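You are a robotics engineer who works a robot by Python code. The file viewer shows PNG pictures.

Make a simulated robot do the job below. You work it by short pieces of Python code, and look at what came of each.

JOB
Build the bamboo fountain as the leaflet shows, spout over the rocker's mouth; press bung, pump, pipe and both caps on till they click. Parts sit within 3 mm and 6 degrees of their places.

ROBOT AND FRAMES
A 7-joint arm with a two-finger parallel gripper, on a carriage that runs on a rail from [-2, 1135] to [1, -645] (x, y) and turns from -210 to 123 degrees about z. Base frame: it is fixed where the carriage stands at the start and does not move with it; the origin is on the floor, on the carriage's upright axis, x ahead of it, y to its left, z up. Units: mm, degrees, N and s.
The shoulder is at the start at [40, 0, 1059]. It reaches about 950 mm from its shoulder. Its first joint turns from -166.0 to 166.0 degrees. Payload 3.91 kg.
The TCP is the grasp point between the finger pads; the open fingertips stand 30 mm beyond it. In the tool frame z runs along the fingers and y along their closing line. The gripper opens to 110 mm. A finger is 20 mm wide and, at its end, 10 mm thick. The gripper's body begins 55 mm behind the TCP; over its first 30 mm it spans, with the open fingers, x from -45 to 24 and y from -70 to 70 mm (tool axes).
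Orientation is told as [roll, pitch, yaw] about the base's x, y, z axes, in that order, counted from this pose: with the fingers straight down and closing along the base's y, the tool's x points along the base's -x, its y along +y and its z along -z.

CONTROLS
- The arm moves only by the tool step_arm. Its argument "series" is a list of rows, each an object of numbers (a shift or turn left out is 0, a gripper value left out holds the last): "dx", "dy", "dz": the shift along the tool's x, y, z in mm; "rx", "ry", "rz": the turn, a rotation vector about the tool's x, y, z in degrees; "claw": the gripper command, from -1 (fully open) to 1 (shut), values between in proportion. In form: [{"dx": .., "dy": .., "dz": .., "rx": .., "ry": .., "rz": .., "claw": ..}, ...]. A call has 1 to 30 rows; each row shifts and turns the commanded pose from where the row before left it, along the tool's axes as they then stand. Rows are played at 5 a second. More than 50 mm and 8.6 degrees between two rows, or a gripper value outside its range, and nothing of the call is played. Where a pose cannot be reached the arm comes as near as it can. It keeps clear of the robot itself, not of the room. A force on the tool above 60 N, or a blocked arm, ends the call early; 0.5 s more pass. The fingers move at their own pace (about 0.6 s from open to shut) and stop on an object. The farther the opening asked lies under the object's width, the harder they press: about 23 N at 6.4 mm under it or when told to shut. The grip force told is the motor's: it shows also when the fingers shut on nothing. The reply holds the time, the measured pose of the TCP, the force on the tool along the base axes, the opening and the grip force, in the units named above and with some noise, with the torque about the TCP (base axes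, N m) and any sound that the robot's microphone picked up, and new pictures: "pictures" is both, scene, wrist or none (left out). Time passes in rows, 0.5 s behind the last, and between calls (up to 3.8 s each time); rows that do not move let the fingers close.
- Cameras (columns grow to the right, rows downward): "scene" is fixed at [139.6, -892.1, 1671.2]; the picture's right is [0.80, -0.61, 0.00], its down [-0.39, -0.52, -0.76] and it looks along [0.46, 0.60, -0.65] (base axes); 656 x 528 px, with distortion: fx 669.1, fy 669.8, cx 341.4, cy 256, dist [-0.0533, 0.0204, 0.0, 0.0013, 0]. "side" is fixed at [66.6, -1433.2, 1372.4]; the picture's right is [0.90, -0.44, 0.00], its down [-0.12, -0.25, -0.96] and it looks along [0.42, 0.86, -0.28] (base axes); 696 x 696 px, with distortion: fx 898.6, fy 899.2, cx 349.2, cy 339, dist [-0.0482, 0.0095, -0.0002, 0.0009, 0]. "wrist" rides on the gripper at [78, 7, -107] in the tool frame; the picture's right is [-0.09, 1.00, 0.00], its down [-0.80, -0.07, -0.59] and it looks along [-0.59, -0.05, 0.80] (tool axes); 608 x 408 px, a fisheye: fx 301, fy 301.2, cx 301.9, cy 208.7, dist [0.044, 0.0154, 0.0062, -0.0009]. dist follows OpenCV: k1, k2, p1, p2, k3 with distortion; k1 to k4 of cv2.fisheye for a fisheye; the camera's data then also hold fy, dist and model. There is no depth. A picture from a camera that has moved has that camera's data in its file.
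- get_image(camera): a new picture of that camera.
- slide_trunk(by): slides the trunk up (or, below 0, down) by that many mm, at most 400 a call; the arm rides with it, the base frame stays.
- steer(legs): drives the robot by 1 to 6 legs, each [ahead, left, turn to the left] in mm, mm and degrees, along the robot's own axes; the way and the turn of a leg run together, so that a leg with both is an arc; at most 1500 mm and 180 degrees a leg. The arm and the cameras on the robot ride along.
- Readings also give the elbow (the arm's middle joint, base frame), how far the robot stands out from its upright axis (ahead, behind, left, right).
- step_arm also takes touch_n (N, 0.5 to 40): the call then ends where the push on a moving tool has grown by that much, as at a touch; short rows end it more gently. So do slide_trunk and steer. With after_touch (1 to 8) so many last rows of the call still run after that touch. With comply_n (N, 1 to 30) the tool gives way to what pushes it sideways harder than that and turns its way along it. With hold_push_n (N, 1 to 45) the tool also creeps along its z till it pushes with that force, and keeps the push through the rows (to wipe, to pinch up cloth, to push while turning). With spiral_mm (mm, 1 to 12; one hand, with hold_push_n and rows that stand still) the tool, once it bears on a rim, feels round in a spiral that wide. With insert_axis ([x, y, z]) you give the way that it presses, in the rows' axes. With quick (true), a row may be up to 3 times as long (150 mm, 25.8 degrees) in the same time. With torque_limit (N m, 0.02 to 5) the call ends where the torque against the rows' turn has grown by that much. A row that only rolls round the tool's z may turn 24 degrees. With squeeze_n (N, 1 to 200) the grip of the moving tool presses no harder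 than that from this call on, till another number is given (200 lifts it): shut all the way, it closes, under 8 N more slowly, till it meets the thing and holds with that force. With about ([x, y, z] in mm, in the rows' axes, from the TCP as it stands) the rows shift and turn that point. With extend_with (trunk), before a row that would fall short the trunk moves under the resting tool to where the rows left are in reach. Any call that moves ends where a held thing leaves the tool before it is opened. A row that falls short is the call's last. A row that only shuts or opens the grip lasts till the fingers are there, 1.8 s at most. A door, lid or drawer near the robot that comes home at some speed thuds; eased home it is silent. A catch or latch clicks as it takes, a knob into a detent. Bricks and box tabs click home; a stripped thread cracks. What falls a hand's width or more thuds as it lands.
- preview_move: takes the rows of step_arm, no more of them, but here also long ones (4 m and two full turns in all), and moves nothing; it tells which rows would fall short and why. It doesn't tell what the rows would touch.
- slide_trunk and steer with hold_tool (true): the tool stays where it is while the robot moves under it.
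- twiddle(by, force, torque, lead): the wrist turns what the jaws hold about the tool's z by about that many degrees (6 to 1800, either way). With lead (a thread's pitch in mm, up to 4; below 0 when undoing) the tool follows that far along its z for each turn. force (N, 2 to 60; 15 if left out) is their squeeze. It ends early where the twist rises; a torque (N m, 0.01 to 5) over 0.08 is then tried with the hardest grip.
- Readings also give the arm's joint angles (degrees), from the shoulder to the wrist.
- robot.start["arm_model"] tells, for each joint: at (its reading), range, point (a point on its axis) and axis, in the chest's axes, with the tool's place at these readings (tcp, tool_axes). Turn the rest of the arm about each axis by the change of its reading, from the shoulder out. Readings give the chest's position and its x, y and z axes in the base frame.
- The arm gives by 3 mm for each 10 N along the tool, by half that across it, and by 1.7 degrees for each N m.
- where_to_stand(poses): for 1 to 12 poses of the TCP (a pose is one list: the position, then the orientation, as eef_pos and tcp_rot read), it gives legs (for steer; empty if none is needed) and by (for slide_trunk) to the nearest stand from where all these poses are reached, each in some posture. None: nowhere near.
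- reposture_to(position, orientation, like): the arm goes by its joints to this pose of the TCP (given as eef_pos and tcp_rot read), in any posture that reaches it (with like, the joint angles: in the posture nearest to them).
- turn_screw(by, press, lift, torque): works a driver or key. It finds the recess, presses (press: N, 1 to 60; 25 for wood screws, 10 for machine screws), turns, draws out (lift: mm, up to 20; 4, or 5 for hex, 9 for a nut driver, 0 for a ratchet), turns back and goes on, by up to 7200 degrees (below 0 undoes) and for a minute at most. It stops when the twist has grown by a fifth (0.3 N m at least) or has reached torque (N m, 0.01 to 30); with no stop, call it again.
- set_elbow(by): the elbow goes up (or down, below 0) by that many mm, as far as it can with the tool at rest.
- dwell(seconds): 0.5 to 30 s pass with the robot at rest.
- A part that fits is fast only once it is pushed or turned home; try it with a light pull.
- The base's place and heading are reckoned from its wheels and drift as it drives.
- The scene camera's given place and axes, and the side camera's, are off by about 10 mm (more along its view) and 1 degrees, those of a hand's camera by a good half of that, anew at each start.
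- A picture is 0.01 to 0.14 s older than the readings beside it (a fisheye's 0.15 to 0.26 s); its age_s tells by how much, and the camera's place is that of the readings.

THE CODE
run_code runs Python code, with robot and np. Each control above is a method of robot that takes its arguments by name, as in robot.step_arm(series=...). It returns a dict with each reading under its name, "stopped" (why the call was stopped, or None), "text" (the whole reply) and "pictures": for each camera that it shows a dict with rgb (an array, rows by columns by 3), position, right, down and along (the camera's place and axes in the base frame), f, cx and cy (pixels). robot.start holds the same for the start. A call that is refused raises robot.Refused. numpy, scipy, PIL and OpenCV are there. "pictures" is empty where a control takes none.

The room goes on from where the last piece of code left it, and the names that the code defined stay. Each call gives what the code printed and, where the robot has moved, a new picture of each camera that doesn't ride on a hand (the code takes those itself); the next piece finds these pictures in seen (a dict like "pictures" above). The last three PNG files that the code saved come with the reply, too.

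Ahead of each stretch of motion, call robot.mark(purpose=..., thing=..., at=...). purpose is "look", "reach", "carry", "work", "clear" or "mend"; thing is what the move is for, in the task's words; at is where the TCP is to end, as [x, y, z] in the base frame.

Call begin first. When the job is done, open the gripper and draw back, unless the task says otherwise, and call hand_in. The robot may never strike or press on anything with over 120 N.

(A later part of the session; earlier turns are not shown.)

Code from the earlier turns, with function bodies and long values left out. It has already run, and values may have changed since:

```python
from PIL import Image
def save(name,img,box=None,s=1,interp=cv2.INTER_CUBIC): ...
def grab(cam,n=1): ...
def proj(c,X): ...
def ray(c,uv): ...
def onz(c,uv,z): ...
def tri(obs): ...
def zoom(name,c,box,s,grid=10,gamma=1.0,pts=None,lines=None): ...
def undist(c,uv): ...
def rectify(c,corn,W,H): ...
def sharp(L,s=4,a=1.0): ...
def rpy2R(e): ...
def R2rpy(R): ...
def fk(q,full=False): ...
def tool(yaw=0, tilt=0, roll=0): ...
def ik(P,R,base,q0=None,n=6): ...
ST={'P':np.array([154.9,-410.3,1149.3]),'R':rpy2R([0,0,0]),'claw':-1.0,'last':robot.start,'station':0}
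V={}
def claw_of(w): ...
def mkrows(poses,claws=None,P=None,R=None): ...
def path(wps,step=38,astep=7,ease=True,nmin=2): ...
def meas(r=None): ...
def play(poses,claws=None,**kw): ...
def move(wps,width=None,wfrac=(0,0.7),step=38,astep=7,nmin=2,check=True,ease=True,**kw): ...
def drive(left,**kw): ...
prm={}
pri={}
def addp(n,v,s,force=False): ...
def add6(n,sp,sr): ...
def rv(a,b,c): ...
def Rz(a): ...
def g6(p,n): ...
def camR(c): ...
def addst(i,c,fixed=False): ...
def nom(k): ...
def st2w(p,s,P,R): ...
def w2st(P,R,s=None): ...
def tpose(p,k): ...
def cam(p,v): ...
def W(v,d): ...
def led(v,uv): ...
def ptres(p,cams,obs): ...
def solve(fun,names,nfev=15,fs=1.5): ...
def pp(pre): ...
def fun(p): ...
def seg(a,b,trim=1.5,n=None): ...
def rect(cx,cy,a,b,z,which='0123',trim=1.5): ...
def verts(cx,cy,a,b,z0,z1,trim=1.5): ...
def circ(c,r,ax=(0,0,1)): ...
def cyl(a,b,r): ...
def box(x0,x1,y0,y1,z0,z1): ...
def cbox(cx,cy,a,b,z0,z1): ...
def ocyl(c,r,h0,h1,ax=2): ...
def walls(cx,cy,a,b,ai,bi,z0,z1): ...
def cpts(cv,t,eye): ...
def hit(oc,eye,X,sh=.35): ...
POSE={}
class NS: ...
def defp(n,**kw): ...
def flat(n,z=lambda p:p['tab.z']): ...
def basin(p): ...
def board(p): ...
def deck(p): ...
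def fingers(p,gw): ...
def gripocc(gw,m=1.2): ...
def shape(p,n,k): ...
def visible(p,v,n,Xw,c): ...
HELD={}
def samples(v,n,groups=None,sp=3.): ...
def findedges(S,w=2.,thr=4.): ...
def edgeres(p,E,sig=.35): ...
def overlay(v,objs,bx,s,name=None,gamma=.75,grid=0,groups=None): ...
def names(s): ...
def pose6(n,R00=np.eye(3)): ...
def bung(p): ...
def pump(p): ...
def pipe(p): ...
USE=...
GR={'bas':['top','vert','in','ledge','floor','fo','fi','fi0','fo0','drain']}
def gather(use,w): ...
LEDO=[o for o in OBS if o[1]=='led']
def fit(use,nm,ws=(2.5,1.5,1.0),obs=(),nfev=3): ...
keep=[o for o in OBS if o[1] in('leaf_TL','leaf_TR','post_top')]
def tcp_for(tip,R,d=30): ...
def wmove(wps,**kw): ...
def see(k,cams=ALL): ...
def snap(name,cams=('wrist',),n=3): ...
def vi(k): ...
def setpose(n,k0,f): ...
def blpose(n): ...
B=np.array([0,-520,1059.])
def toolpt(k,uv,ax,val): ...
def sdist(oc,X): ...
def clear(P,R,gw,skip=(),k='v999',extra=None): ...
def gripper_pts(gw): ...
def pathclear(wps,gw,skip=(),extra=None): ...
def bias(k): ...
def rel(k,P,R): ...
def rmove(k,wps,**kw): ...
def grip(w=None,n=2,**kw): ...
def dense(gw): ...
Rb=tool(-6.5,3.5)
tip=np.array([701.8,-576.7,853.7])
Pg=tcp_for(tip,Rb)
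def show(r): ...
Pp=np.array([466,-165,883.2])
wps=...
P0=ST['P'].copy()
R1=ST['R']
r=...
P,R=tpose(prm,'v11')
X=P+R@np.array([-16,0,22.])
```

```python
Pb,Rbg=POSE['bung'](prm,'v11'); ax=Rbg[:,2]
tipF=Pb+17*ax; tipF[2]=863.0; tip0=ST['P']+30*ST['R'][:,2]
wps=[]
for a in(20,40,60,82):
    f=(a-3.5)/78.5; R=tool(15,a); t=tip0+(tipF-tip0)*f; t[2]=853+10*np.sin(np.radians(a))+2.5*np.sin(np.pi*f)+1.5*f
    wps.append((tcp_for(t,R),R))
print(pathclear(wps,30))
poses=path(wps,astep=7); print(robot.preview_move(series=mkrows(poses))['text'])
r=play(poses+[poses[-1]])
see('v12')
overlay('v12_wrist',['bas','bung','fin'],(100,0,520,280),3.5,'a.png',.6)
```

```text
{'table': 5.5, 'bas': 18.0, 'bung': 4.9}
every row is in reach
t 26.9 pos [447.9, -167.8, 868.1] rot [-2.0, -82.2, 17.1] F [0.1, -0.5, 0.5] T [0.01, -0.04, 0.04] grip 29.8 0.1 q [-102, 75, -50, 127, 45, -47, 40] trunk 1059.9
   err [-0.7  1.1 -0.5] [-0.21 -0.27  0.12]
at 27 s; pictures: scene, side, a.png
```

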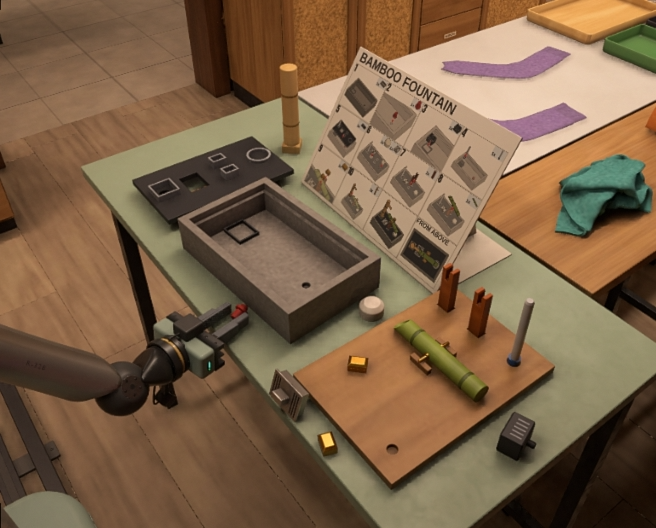

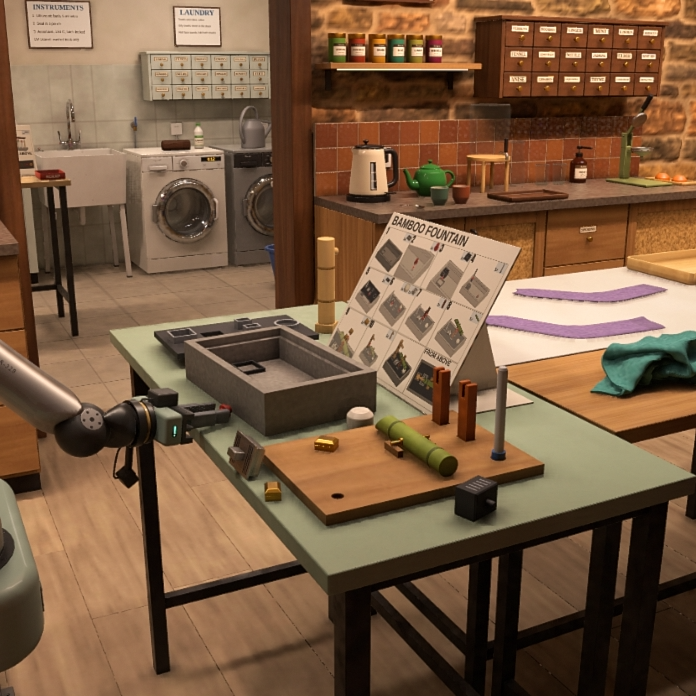

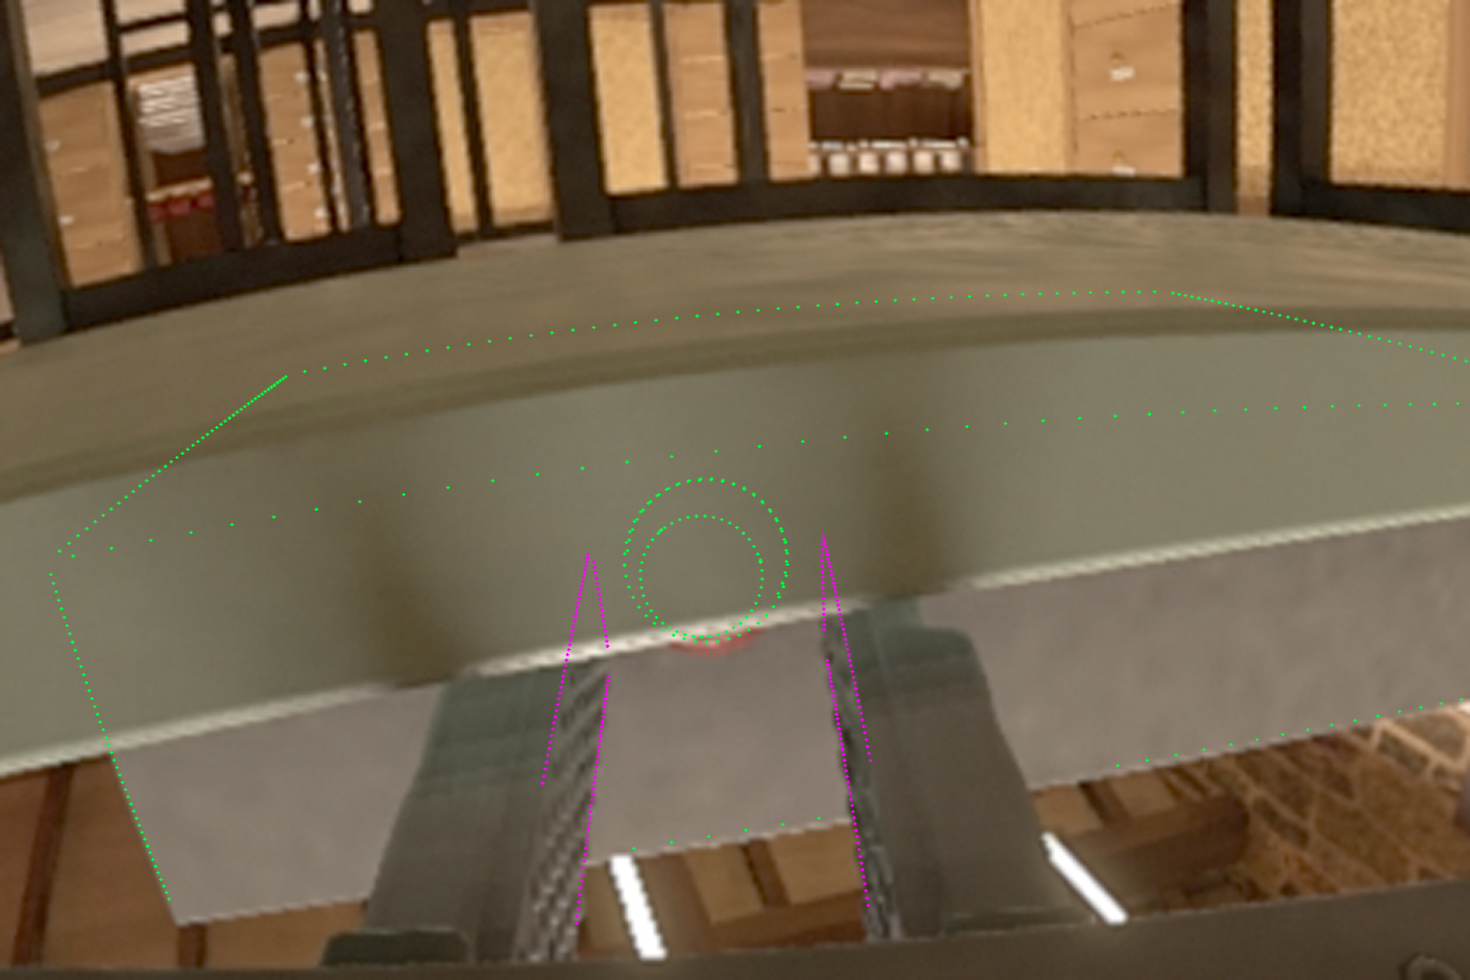

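```python
fit({'v12_wrist':'bas:top,vert','v12_scene':'fin:tip,far','v12_side':'fin:tip,far'},'v12',ws=(3,2,1.5)); pp('v12')
P,R=tpose(prm,'v12'); print(P,P+30*R[:,2],clear(P,R,15))
a=overlay('v12_scene',['bung','fin'],(195,285,265,345),11,gamma=.6); b=overlay('v12_side',['bung','fin'],(175,385,245,445),11,gamma=.6)
Image.fromarray(np.hstack([a,b])).save('b.png')
print('bung base in tool',R.T@(Pb-P),'axis',R.T@ax)
```

```text
w 3 n 99 mad 0.46
w 2 n 98 mad 0.5
w 1.5 n 98 mad 0.49
v12 x=-0.76(0.15) y=0.61(0.15) z=-1.52(0.14) a=-0.12(0.06) b=0.06(0.07) c=0.06(0.05)
[ 446.86 -167.89  865.76] [ 475.54 -160.14  861.61] {'table': 2.6, 'bas': 22.0, 'bung': -1.1}
bung base in tool [-3.75 -1.43 47.67] axis [ 0.36 -0.   -0.93]
at 27 s; pictures: b.png
```

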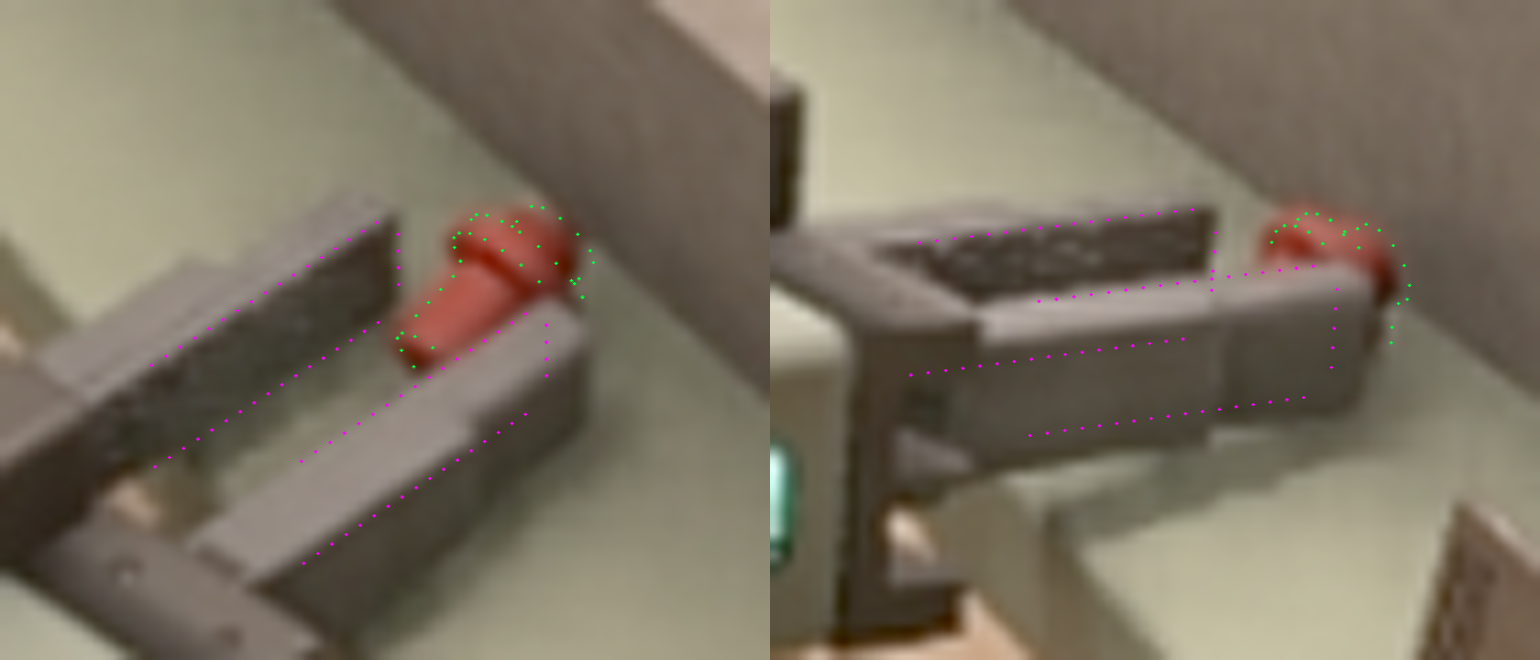

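```python
fit({'v12_scene':'bung','v12_side':'bung'},'bl3',ws=(2.5,1.5,1)); pp('bl3')
Pb,Rbg=POSE['bung'](prm,'v12'); ax=Rbg[:,2]; bt=R.T@(Pb-P); print('bung base in tool',bt,'axis',R.T@ax, 'tip above flange face',(P+30*R[:,2]-Pb)@ax-11.3)
Pn=ST['P']+ST['R']@np.array([0,np.clip(bt[1],-1.5,1.5),0])
r=play([(Pn,ST['R'])]*3,[claw_of(20),1,1])
```

```text
w 2.5 n 39 mad 0.96
w 1.5 n 36 mad 0.76
w 1 n 33 mad 0.7
bl3 x=482.69(0.25) y=-158.97(0.45) z=860.69(0.32) c=15.66(1.73) t=12.72(0.82)
bung base in tool [-3.61 -0.67 46.62] axis [ 0.35 -0.01 -0.94] tip above flange face 5.518251845914573
t 27.7 pos [447.5, -169.8, 866.2] rot [-2.0, -82.2, 17.1] F [0.29, -0.36, -0.24] T [0.02, -0.03, -0.02] grip 14.5 22.9 q [-102, 75, -50, 127, 45, -47, 40] trunk 1059.9
   err [-1.3 -0.3 -2.4] [-0.21 -0.27  0.12]
at 28 s; pictures: scene, side
```

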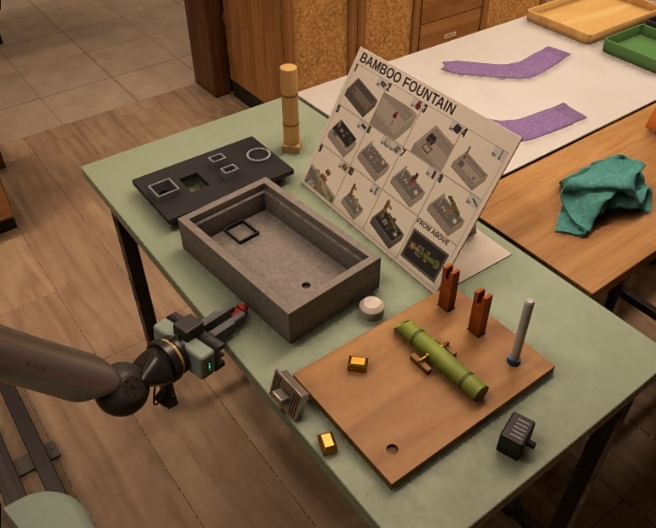

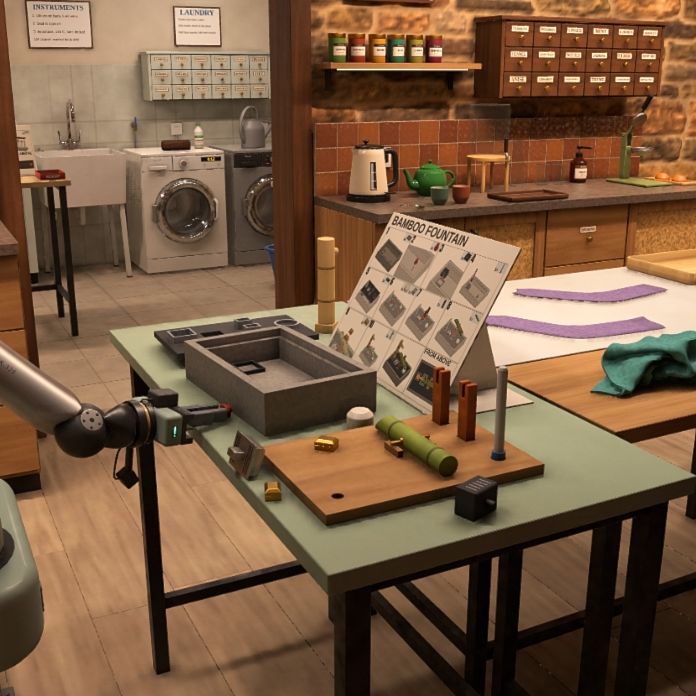

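```python
def held(n,t,R,st=(2,.5,2),sr=(1,5,1)):
    defp(n,x=(t[0],st[0]),y=(t[1],st[1]),z=(t[2],st[2]),a=(0,sr[0]),b=(0,sr[1]),c=(0,sr[2]))
    Rh=R.copy()
    def inh(p): t,Q=g6(p,n); return t,Q@Rh
    def f(p,k):
        P,Rt=tpose(p,k); t,Q=inh(p); return P+Rt@t,Rt@Q
    INH[n]=inh; return f
INH={}
def toolfor(n,Po,Ro):
    t,Q=INH[n](prm); Rt=Ro@Q.T; return np.array(Po,float)-Rt@t,Rt
def bw(x,y,z):
    P,R=POSE['bas'](prm,'v999'); return P+R@np.array([x,y,z],float)
Rh=tool(0,-20.6).T   # bung upright when the tool leans -20.6
setpose('bung',13,held('hb',(-3.6,0,46.6),Rh))
drain=bw(prm['bas.dx'],prm['bas.dy'],prm['bas.hf']); print(drain)
Pf,Rf=toolfor('hb',drain+[0,0,20],Rz(-20))
print(clear(*toolfor('hb',drain+[0,0,-7.5],Rz(-20)),15,skip=('bung',)))
def tw(tip,R): return (tcp_for(tip,R),R)
wps=[tw((472,-161,890),tool(15,76)),tw((485,-163,950),tool(12,48)),tw((555,-168,972),tool(-3,8)),(Pf+[-3,0,32],tool(-17,-17)),(Pf,Rf)]
print(pathclear(wps,15,skip=('bung',)))
def go(wps,k=None,hold=1,width=None,wfrac=(0,.7),step=38,astep=7,**kw):
    poses=path([w2st(p,R) if k is None else rel(k,p,R) for p,R in wps],step,astep); poses+=[poses[-1]]*hold
    claws=None
    if width is not None:
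        n=len(poses); c0=ST['claw']; c1=claw_of(width); claws=[]
        if c0>.99: c0=claw_of(ST['last']['grip_width'])
        i0=int(wfrac[0]*n); i1=max(i0+1,int(wfrac[1]*n)); m=max(1,min(i1-i0,int(abs(c1-c0)*55/6)))
        claws=[None if i<i0 else c0+(c1-c0)*min(1,(i-i0+1)/m) for i in range(n)]
    pr=poses if len(poses)<=30 else [poses[i] for i in np.unique(np.linspace(0,len(poses)-1,30).round().astype(int))]
    t=robot.preview_move(series=mkrows(pr))['text']
    if not t.startswith('every row is in reach'): raise Exception(t)
    return play(poses,claws,**kw)
robot.mark(purpose='carry',thing='bung',at=list(toolfor('hb',drain+[0,0,-7.5],Rz(-20))[0]))
r=go(wps)
see('v13'); HELD['v13']='bung'
overlay('v13_wrist',['bas','bung','fin'],(100,0,520,280),3.5,'a.png',.7)
```

```text
[ 603.63 -174.05  863.04]
{'table': 19.9, 'bas': 5.8}
{'table': 11.1, 'bas': 21.5}
t 31.6 pos [616.5, -178.8, 927.7] rot [-0.1, 20.5, -19.8] F [0.2, -0.4, -0.7] T [-0.02, 0.02, -0.01] grip 14.5 22.3 q [-35, 67, -26, 42, 37, 92, 36] trunk 1060.0
   err [ 0.6 -0.3 -0.2] [-0.12 -0.06  0.24]
at 32 s; pictures: scene, side, a.png
```

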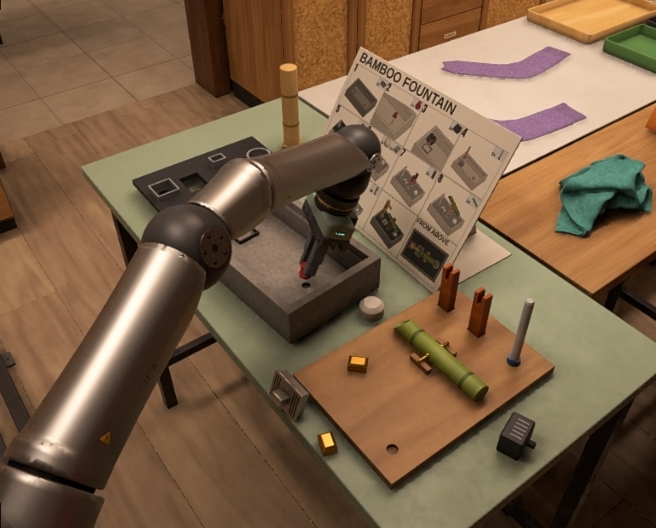

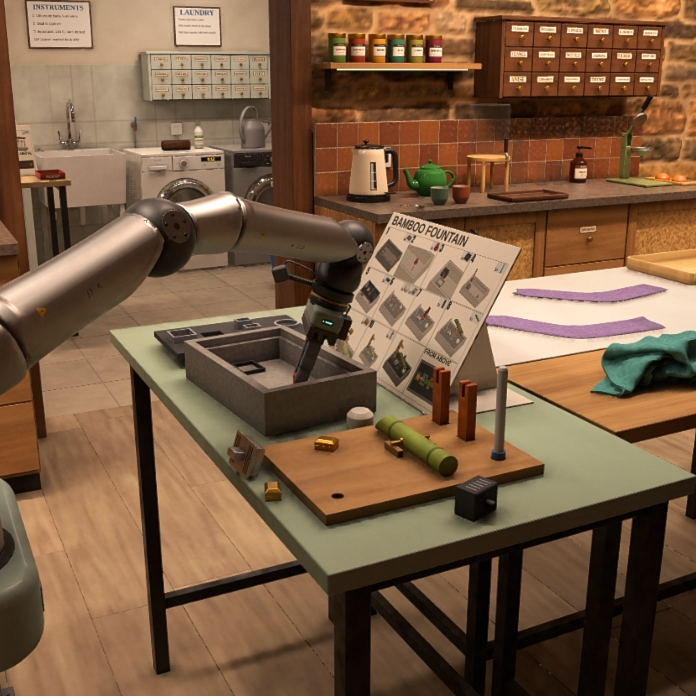

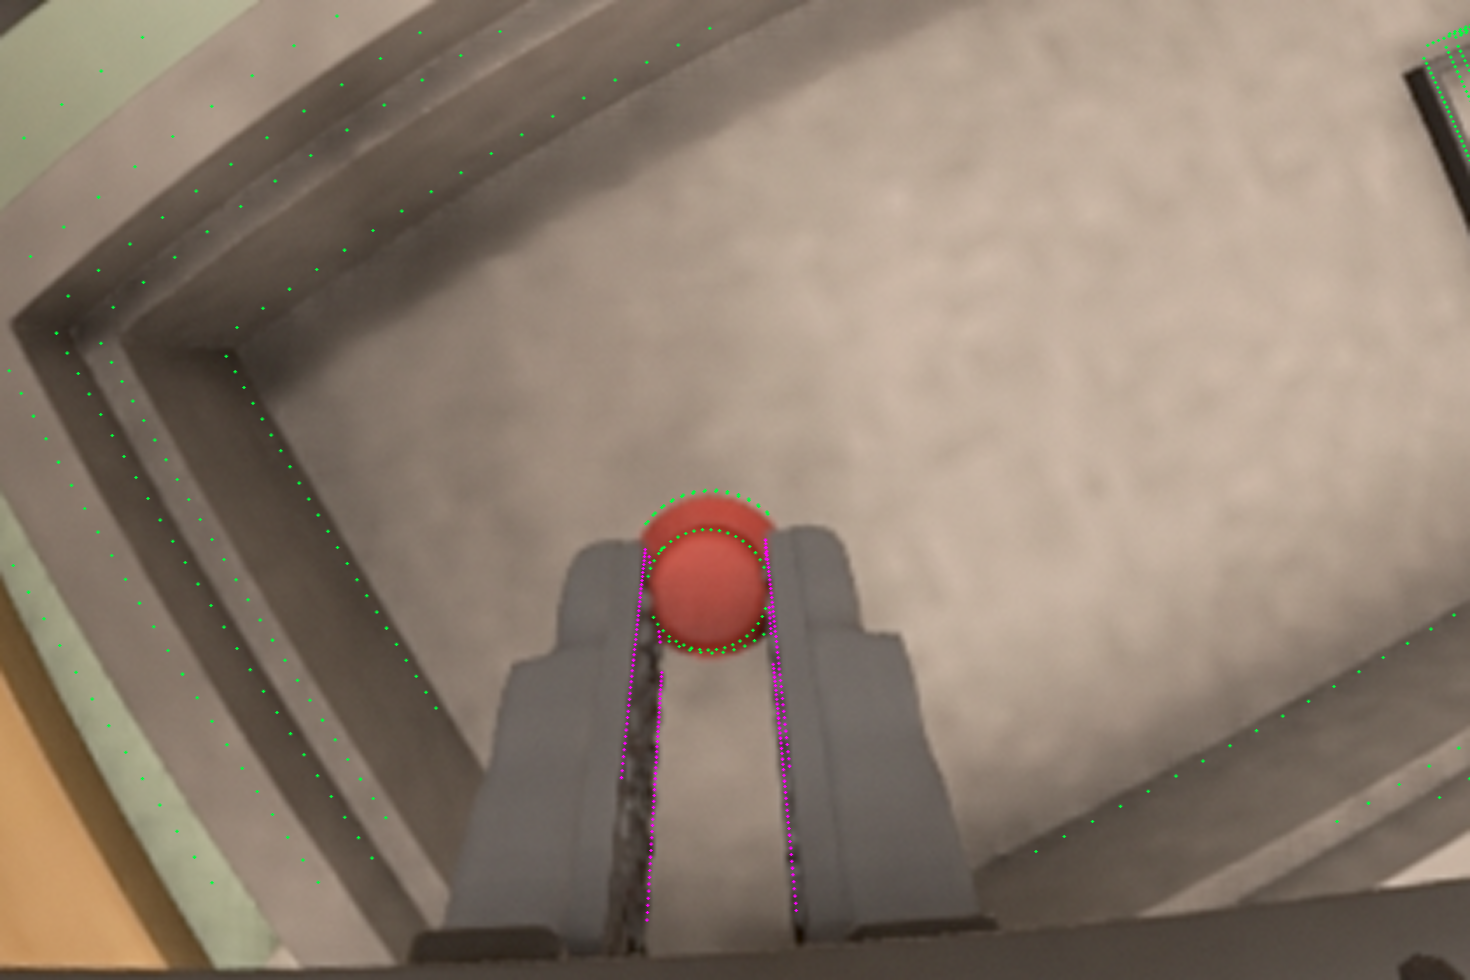

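```python
r=robot.dwell(seconds=0.5); ST['last']=r; show(r)
see('v14'); HELD['v14']='bung'
print(np.abs(V['v14_wrist']['rgb']-V['v13_wrist']['rgb']).mean(),V['v14_wrist']['position'],V['v13_wrist']['position'])
overlay('v14_wrist',['bas','bung','fin'],(0,0,608,280),3,'a.png',.7)
a=overlay('v14_scene',['bas','bung','fin'],(280,235,340,300),11,gamma=.6); b=overlay('v14_side',['bas','bung','fin'],(275,335,335,400),11,gamma=.6)
Image.fromarray(np.hstack([a,b])).save('b.png')
```

```text
t 32.1 pos [616.4, -178.6, 927.9] rot [-0.2, 20.3, -19.8] F [0.1, 0.11, -0.31] T [-0.02, -0.04, -0.03] grip 14.5 23.6 q [-35, 67, -26, 42, 37, 92, 36] trunk 1059.9
9.214638 [ 584.4 -160.2 1054.5] [ 585.9 -159.8 1054.3]
at 32 s; pictures: scene, side, a.png, b.png
```

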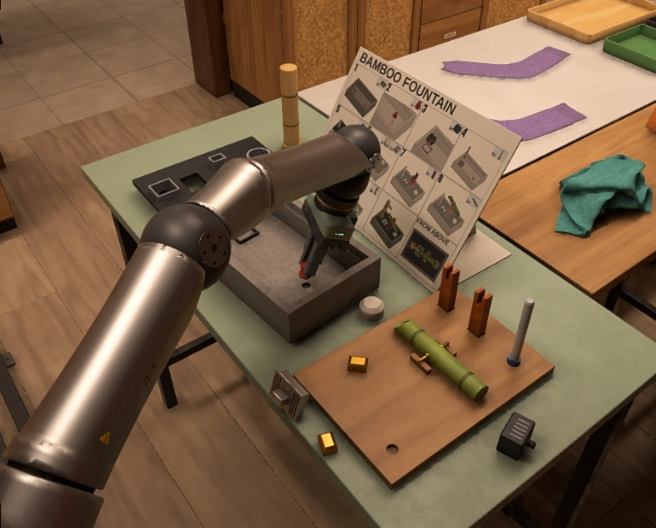

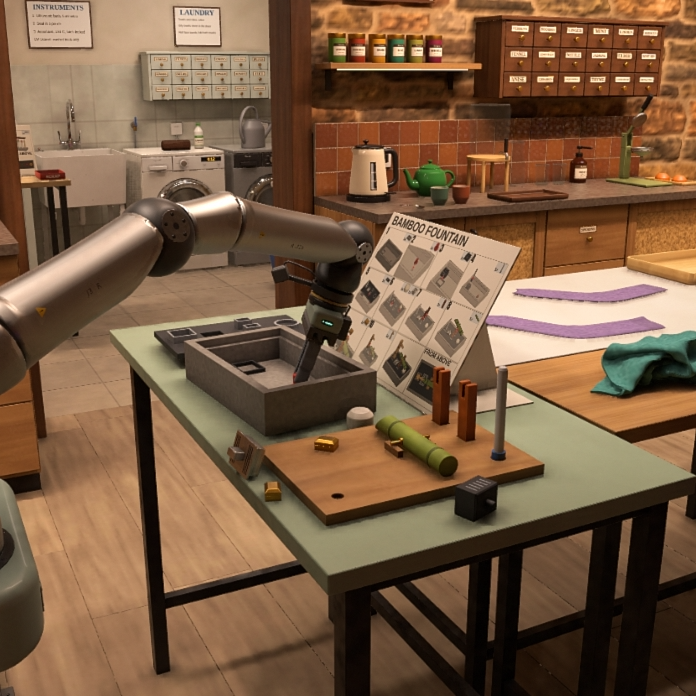

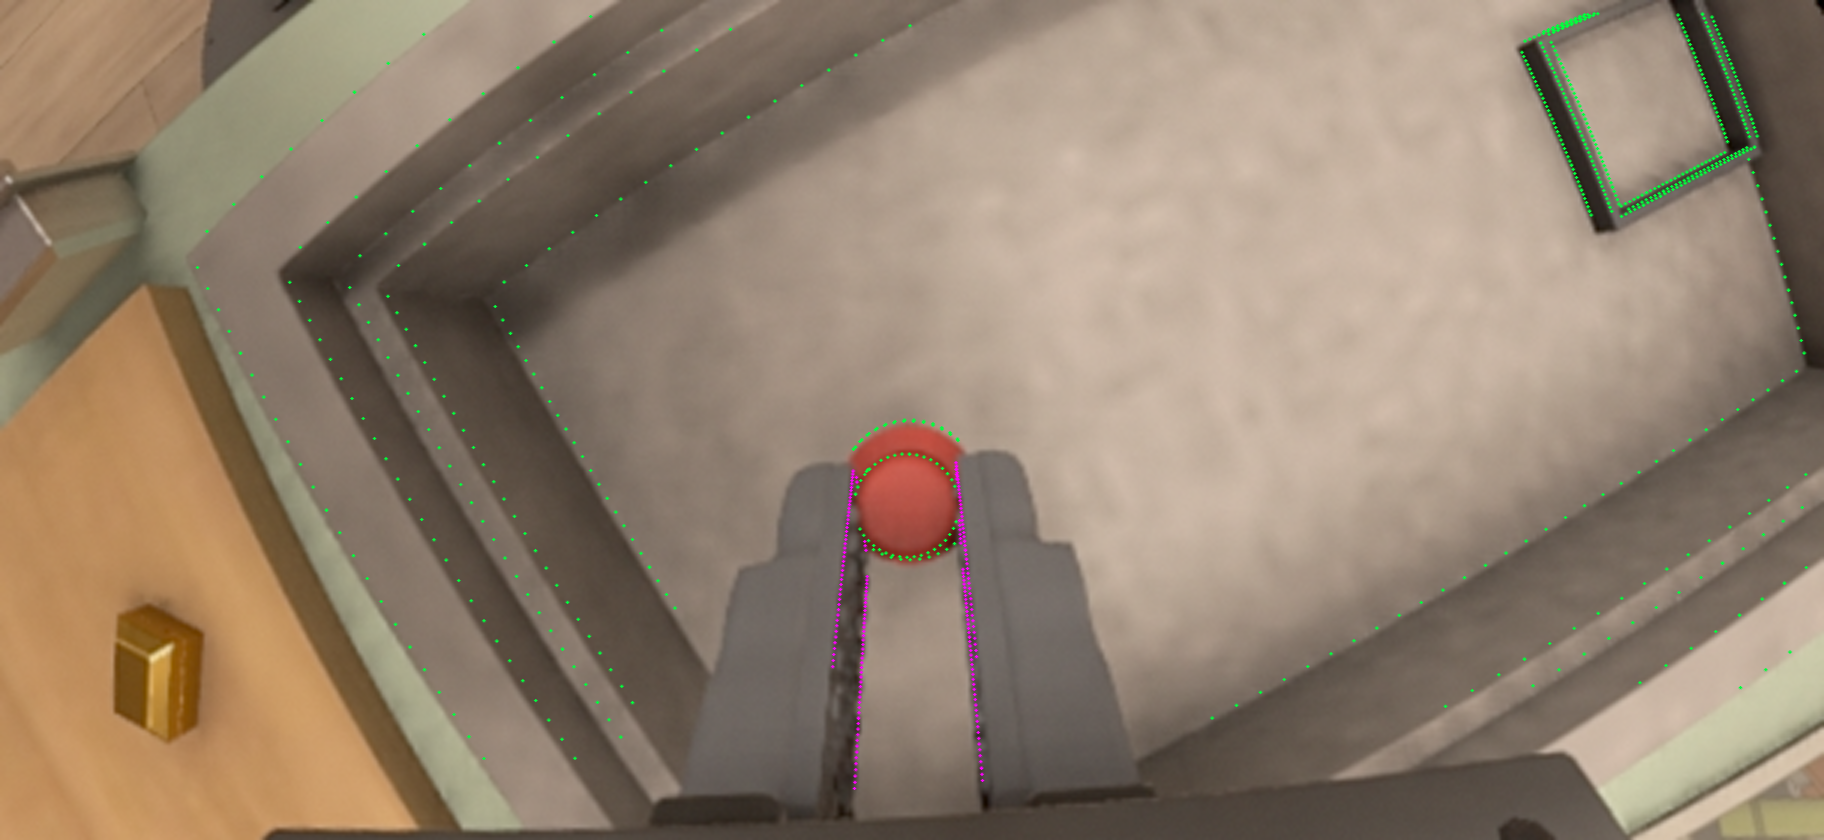

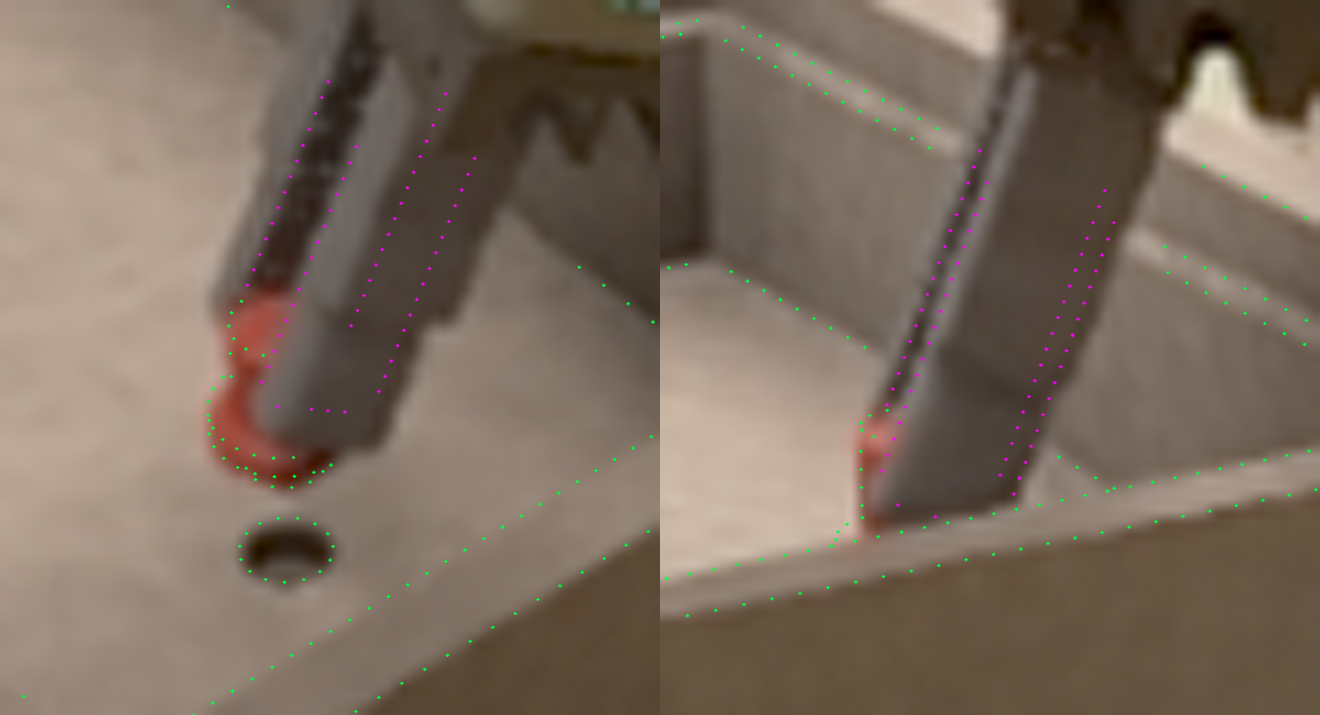

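```python
def widen(k,sp,sr):
    for c in 'xyz': pri[k+'.'+c]=(0,sp)
    for c in 'abc': pri[k+'.'+c]=(0,sr)
for k in('v1','v2','v3','v7'): widen(k,1.2,.12)
defp('bas',fx=(0,.3),fa=(22.3,2),fai=(19.3,2),fbi=(23.8,2),fb=(26.8,2),fh=(21,2))
fit({'v14_wrist':'bas:top,in,ledge,floor brd'},'v14',ws=(2.5,1.5))
fit({'v14_wrist':'bung','v14_scene':'bung','v14_side':'bung'},'hb',ws=(2.5,1.5))
USE.update({'v14_wrist':'bas brd bung fin:near','v14_scene':'bung','v14_side':'bung'})
GR['bas']=['top','vert','in','ledge','ledge2','floor','fo','fi','fi0','fo0','drain']
for k in('v1','v2','v3','v6','v7'): 
    for c in('_side','_scene'):
        if k in('v1','v2','v3','v7'): USE.pop(k+c,None)
USE.update({'v1_side':'fin','v1_scene':'fin','v3_side':'fin','v3_scene':'fin'})
GLOB='scene side he st0 led fin v0 v1 v2 v3 v6 v7 v14 tab bas brd deck bung bl hb pump pipe Pleaf_TL Pleaf_TR Ppost_top'
E=fit(USE,GLOB,ws=(1.5,1.2),obs=LEDO+keep,nfev=2)
pp('scene side he st0 fin v1 v2 v3 v6 v7 v14 tab bas hb')
drain=bw(prm['bas.dx'],prm['bas.dy'],prm['bas.hf']); Pb,Rbg=POSE['bung'](prm,'v14'); print(drain,Pb,Rbg[:,2],bias('v14')[0])
overlay('v14_wrist',['bas','bung','fin'],(250,0,608,240),4.5,'a.png',.7)
```

```text
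w 2.5 n 214 mad 0.17
w 1.5 n 245 mad 0.2
w 2.5 n 94 mad 0.57
w 1.5 n 85 mad 0.49
w 1.5 n 5917 mad 0.23
w 1.2 n 5833 mad 0.22
scene x=2.92(0.92) y=12.60(0.87) z=-10.76(0.95) a=-0.51(0.03) b=-0.10(0.04) c=0.17(0.05)
side x=-0.56(1.31) y=-8.99(1.33) z=4.75(0.89) a=-0.13(0.02) b=0.13(0.03) c=-0.50(0.05)
he x=-6.31(0.09) y=-1.41(0.08) z=8.09(0.31) a=-0.03(0.03) b=0.00(0.05) c=-0.08(0.03)
st0 x=-0.56(0.81) y=-0.27(1.04) c=-0.03(0.08) z=0.14(0.28)
fin g=0.74(0.02) w=9.80(0.03) l=29.96(0.29)
v1 x=1.34(0.55) y=1.01(0.69) z=-0.08(0.45) a=0.03(0.04) b=0.03(0.06) c=0.01(0.07)
v2 x=-2.20(0.67) y=-2.66(0.77) z=0.69(0.46) a=-0.04(0.04) b=-0.09(0.06) c=0.06(0.07)
v3 x=1.06(0.47) y=0.33(0.45) z=-0.42(0.40) a=0.05(0.04) b=-0.08(0.06) c=0.01(0.05)
v6 x=-0.24(0.41) y=-0.34(0.42) z=-0.07(0.37) a=-0.02(0.06) b=0.03(0.05) c=-0.02(0.06)
v7 x=0.90(0.40) y=-0.03(0.41) z=-0.35(0.39) a=0.06(0.08) b=0.07(0.08) c=0.02(0.06)
v14 x=-0.20(0.42) y=0.29(0.47) z=-0.23(0.36) a=0.03(0.04) b=0.02(0.05) c=-0.01(0.05)
tab z=849.49(0.51)
bas x=596.99(0.46) y=-95.15(0.52) c=5.08(0.05) a=99.79(0.12) b=159.89(0.19) h=71.47(0.23) ai=85.23(0.11) bi=145.16(0.18) al=78.68(0.11) bl=138.89(0.17) hl=55.87(0.24) hf=14.46(0.24) fx=0.07(0.07) fy=110.01(0.15) fa=22.64(0.06) fb=26.55(0.07) fai=19.53(0.05) fbi=23.62(0.07) fh=21.60(0.25) dx=-0.21(0.19) dy=-80.08(0.21) dr=7.32(0.13)
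hb x=-4.69(0.18) y=-0.16(0.14) z=47.27(0.42) a=0.64(0.50) b=0.23(0.31) c=0.23(0.95)
[ 603.87 -174.94  863.95] [ 604.36 -174.72  881.34] [0.   0.01 1.  ] [-0.08 -0.03 -0.64]
at 32 s; pictures: a.png
```

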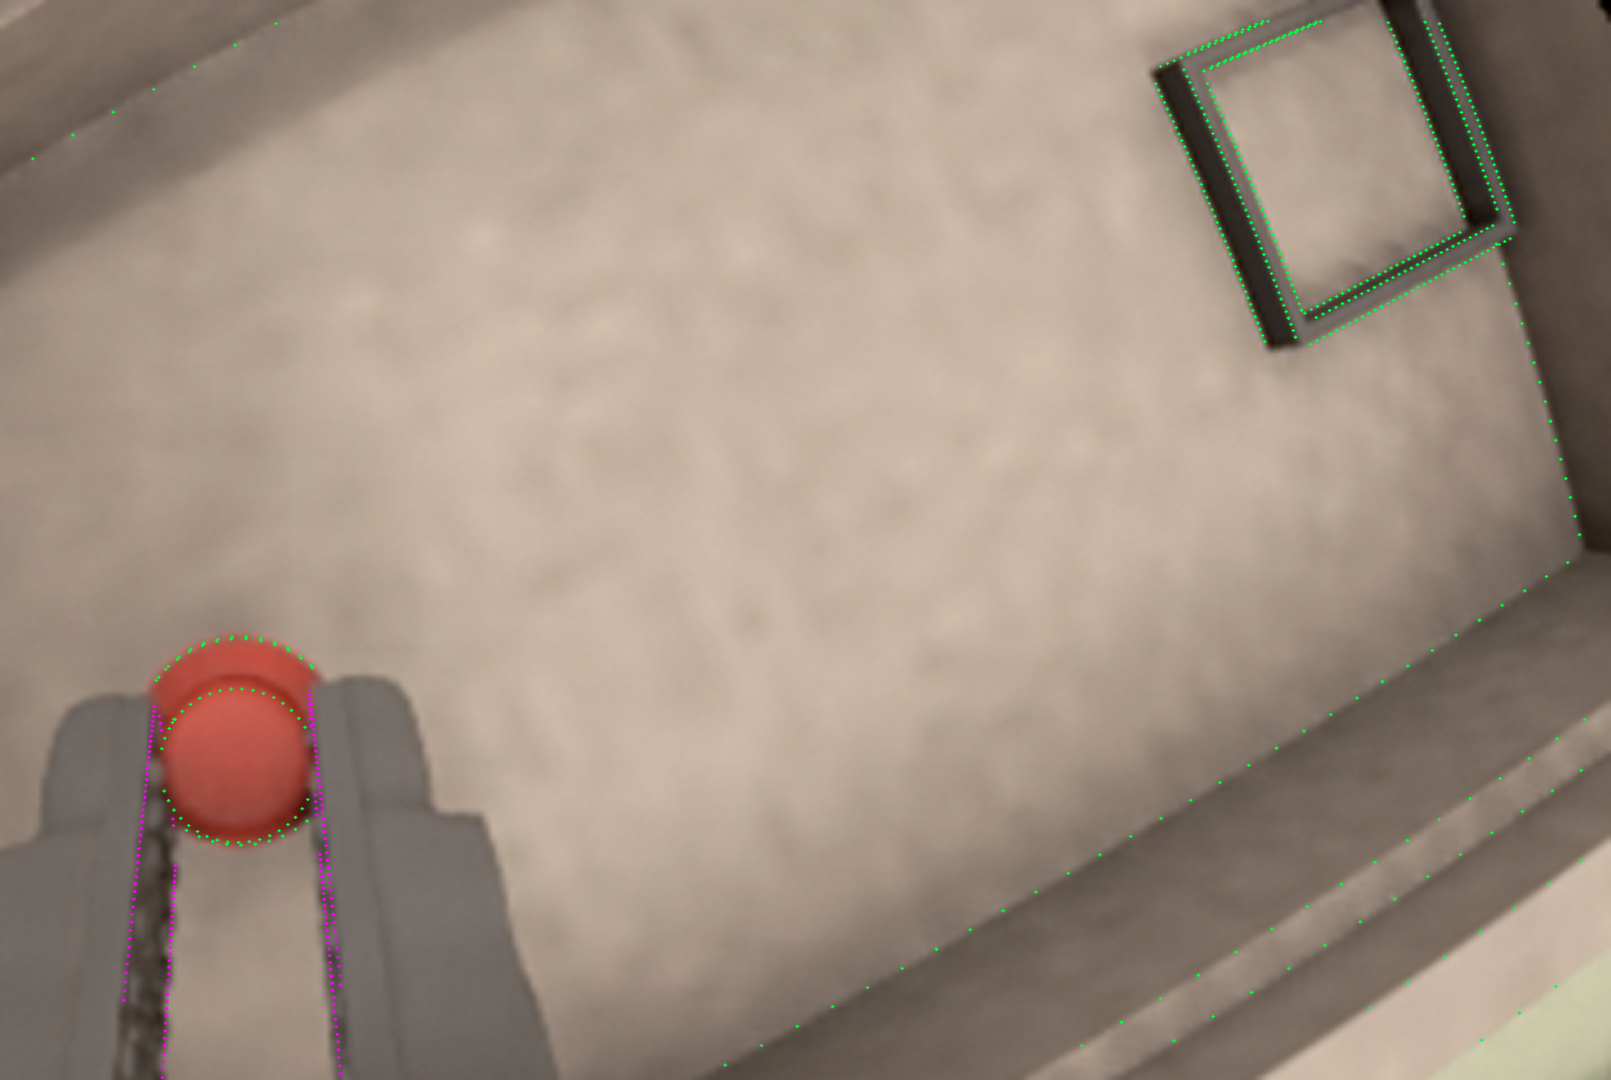

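```python
def line(k,n,Po,Ro,zs):
    return [rel(k,*toolfor(n,np.array(Po)+[0,0,z],Ro)) for z in zs]
Ro=POSE['bung'](prm,'v14')[1]
robot.mark(purpose='work',thing='bung',at=list(toolfor('hb',drain+[0,0,-7.5],Ro)[0]))
r=play(line('v14','hb',drain,Ro,[12,6,2,0,-2,-4,-6,-7.5,-9,-10.5,-12]),touch_n=15)
P,R=meas(); t,Q=INH['hb'](prm); print('base vs drain',P+R@t-drain)
```

```text
t 34.5 pos [615.0, -178.1, 903.4] rot [-0.1, 20.4, -19.7] F [2.7, -1.0, 10.9] T [0.0, 0.07, -0.01] grip 14.5 22.7 q [-35, 68, -26, 43, 37, 89, 35] trunk 1059.3
   >> heard: snap
   err [-0.4  0.6  4.9] [-0.16 -0.16  0.34]
base vs drain [-0.32  0.69 -6.49]
at 35 s; pictures: scene, side
```

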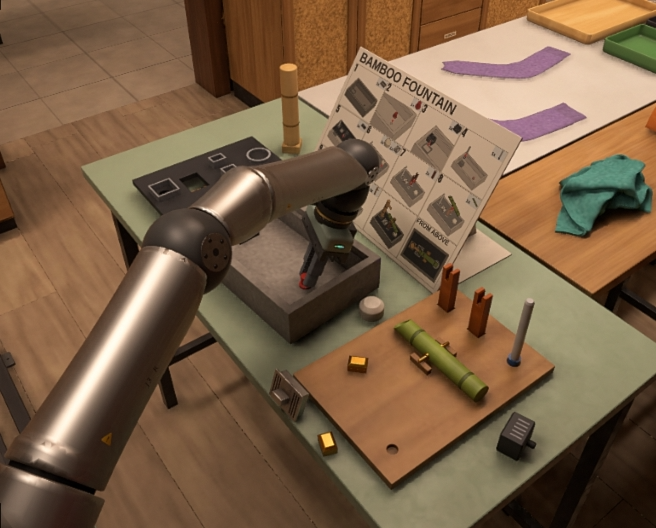

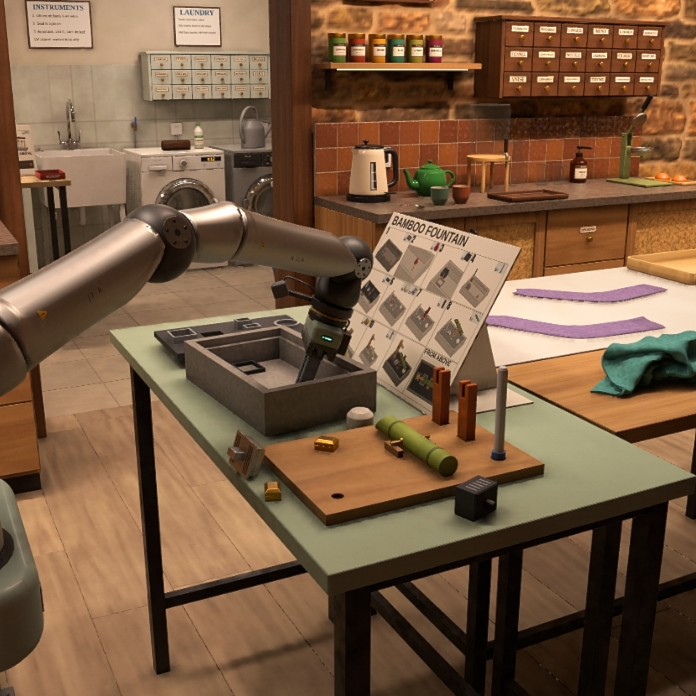

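```python
def dz(zs,claws=None,**kw):
    P0=ST['P'].copy(); R=ST['R']
    return play([(P0+[0,0,z],R) for z in zs],claws,**kw)
r=dz([3,5,6.3,6.3,6.3])
P,R=meas(); print('base vs drain',P+R@t-drain)
```

```text
t 35.6 pos [615.1, -177.9, 903.3] rot [-0.3, 20.4, -19.9] F [0.54, -3.06, -1.07] T [-0.1, -0.03, 0.03] grip 14.5 22.8 q [-35, 68, -26, 43, 37, 90, 35] trunk 1059.2
   err [-0.3  0.8 -1.5] [-0.33 -0.09  0.21]
base vs drain [-0.27  0.77 -6.59]
at 36 s; pictures: scene, side
```

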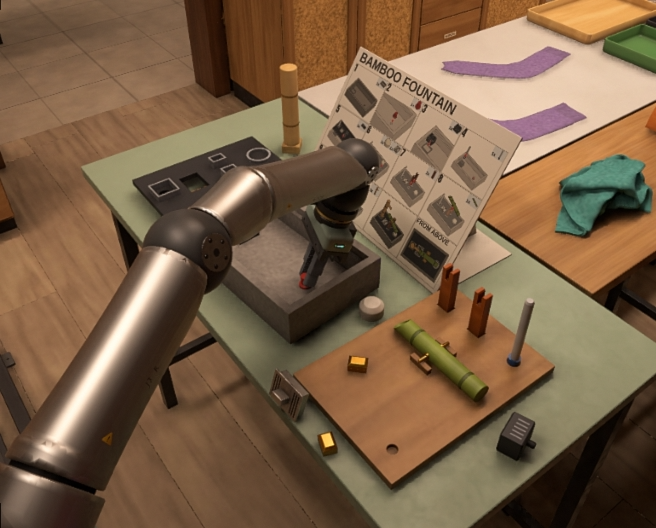

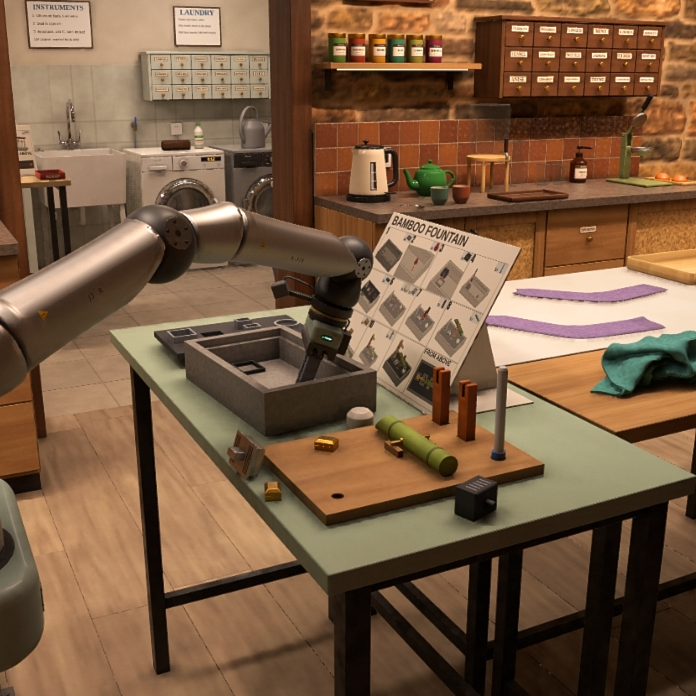

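```python
r=dz([1.3,1.3,1.3])
P,R=meas(); print('base vs drain',P+R@t-drain)
Pp,Rp=POSE['pump'](prm,'v14'); print(Pp,Rp)
for beta in(35,40,45):
    Rg=Rp@tool(0,beta); tipg=Pp+Rp@np.array([4,0,12.]); Pg=tcp_for(tipg,Rg)
    print(beta,R2rpy(Rg),clear(Pg,Rg,62),ik(Pg,Rg,B),ik(Pg-40*Rg[:,2],Rg,B))
    Rs=Rz(-10); Ps=np.array([565,-475,865.]); R2=Rs@tool(0,beta); P2=tcp_for(Ps+Rs@np.array([4,0,12.]),R2); print('   ',clear(P2,R2,62),ik(P2,R2,B))
seat=bw(0,110,prm['bas.hf']); Rseat=Rz(prm['bas.c'])
for tl in(15,20,25):
    R3=Rseat@tool(90,tl); P3=tcp_for(seat+Rseat@np.array([0,3,13.]),R3); print(tl,clear(P3,R3,50),ik(P3,R3,B),ik(P3+[0,0,60],R3,B))
```

```text
t 36.3 pos [614.8, -177.9, 903.5] rot [-0.3, 20.1, -19.9] F [3.44, -2.53, -3.98] T [-0.08, -0.17, 0.02] grip 14.5 23.4 q [-36, 68, -26, 44, 37, 89, 35] trunk 1059.0
   err [-0.6  0.8 -2.6] [-0.43 -0.37  0.2 ]
base vs drain [-0.34  0.69 -6.45]
[ 655.34 -587.43  868.17] [[ 0.    0.95  0.32]
 [ 0.    0.32 -0.95]
 [-1.    0.    0.  ]]
Traceback (most recent call last):
  File "code18", line 17, in g
    return None if f is None else f(p,k)
                                  ~^^^^^
  File "code31", line 7, in f
    P,Rt=tpose(p,k); t,Q=inh(p); return P+Rt@t,Rt@Q
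         ~~~~~^^^^^
  File "code12", line 36, in tpose
    P,R,s=nom(k); t,Q=g6(p,k); return st2w(p,s,P+t,Q@R)
          ~~~^^^
  File "code12", line 26, in nom
    w=V[k+'_wrist']; R1=Rot.from_matrix(camR(w)@HE_R.T).as_matrix(); p2,R2=w['meas']
      ~^^^^^^^^^^^^
KeyError: 'v999_wrist'
at 36 s; pictures: scene, side
```

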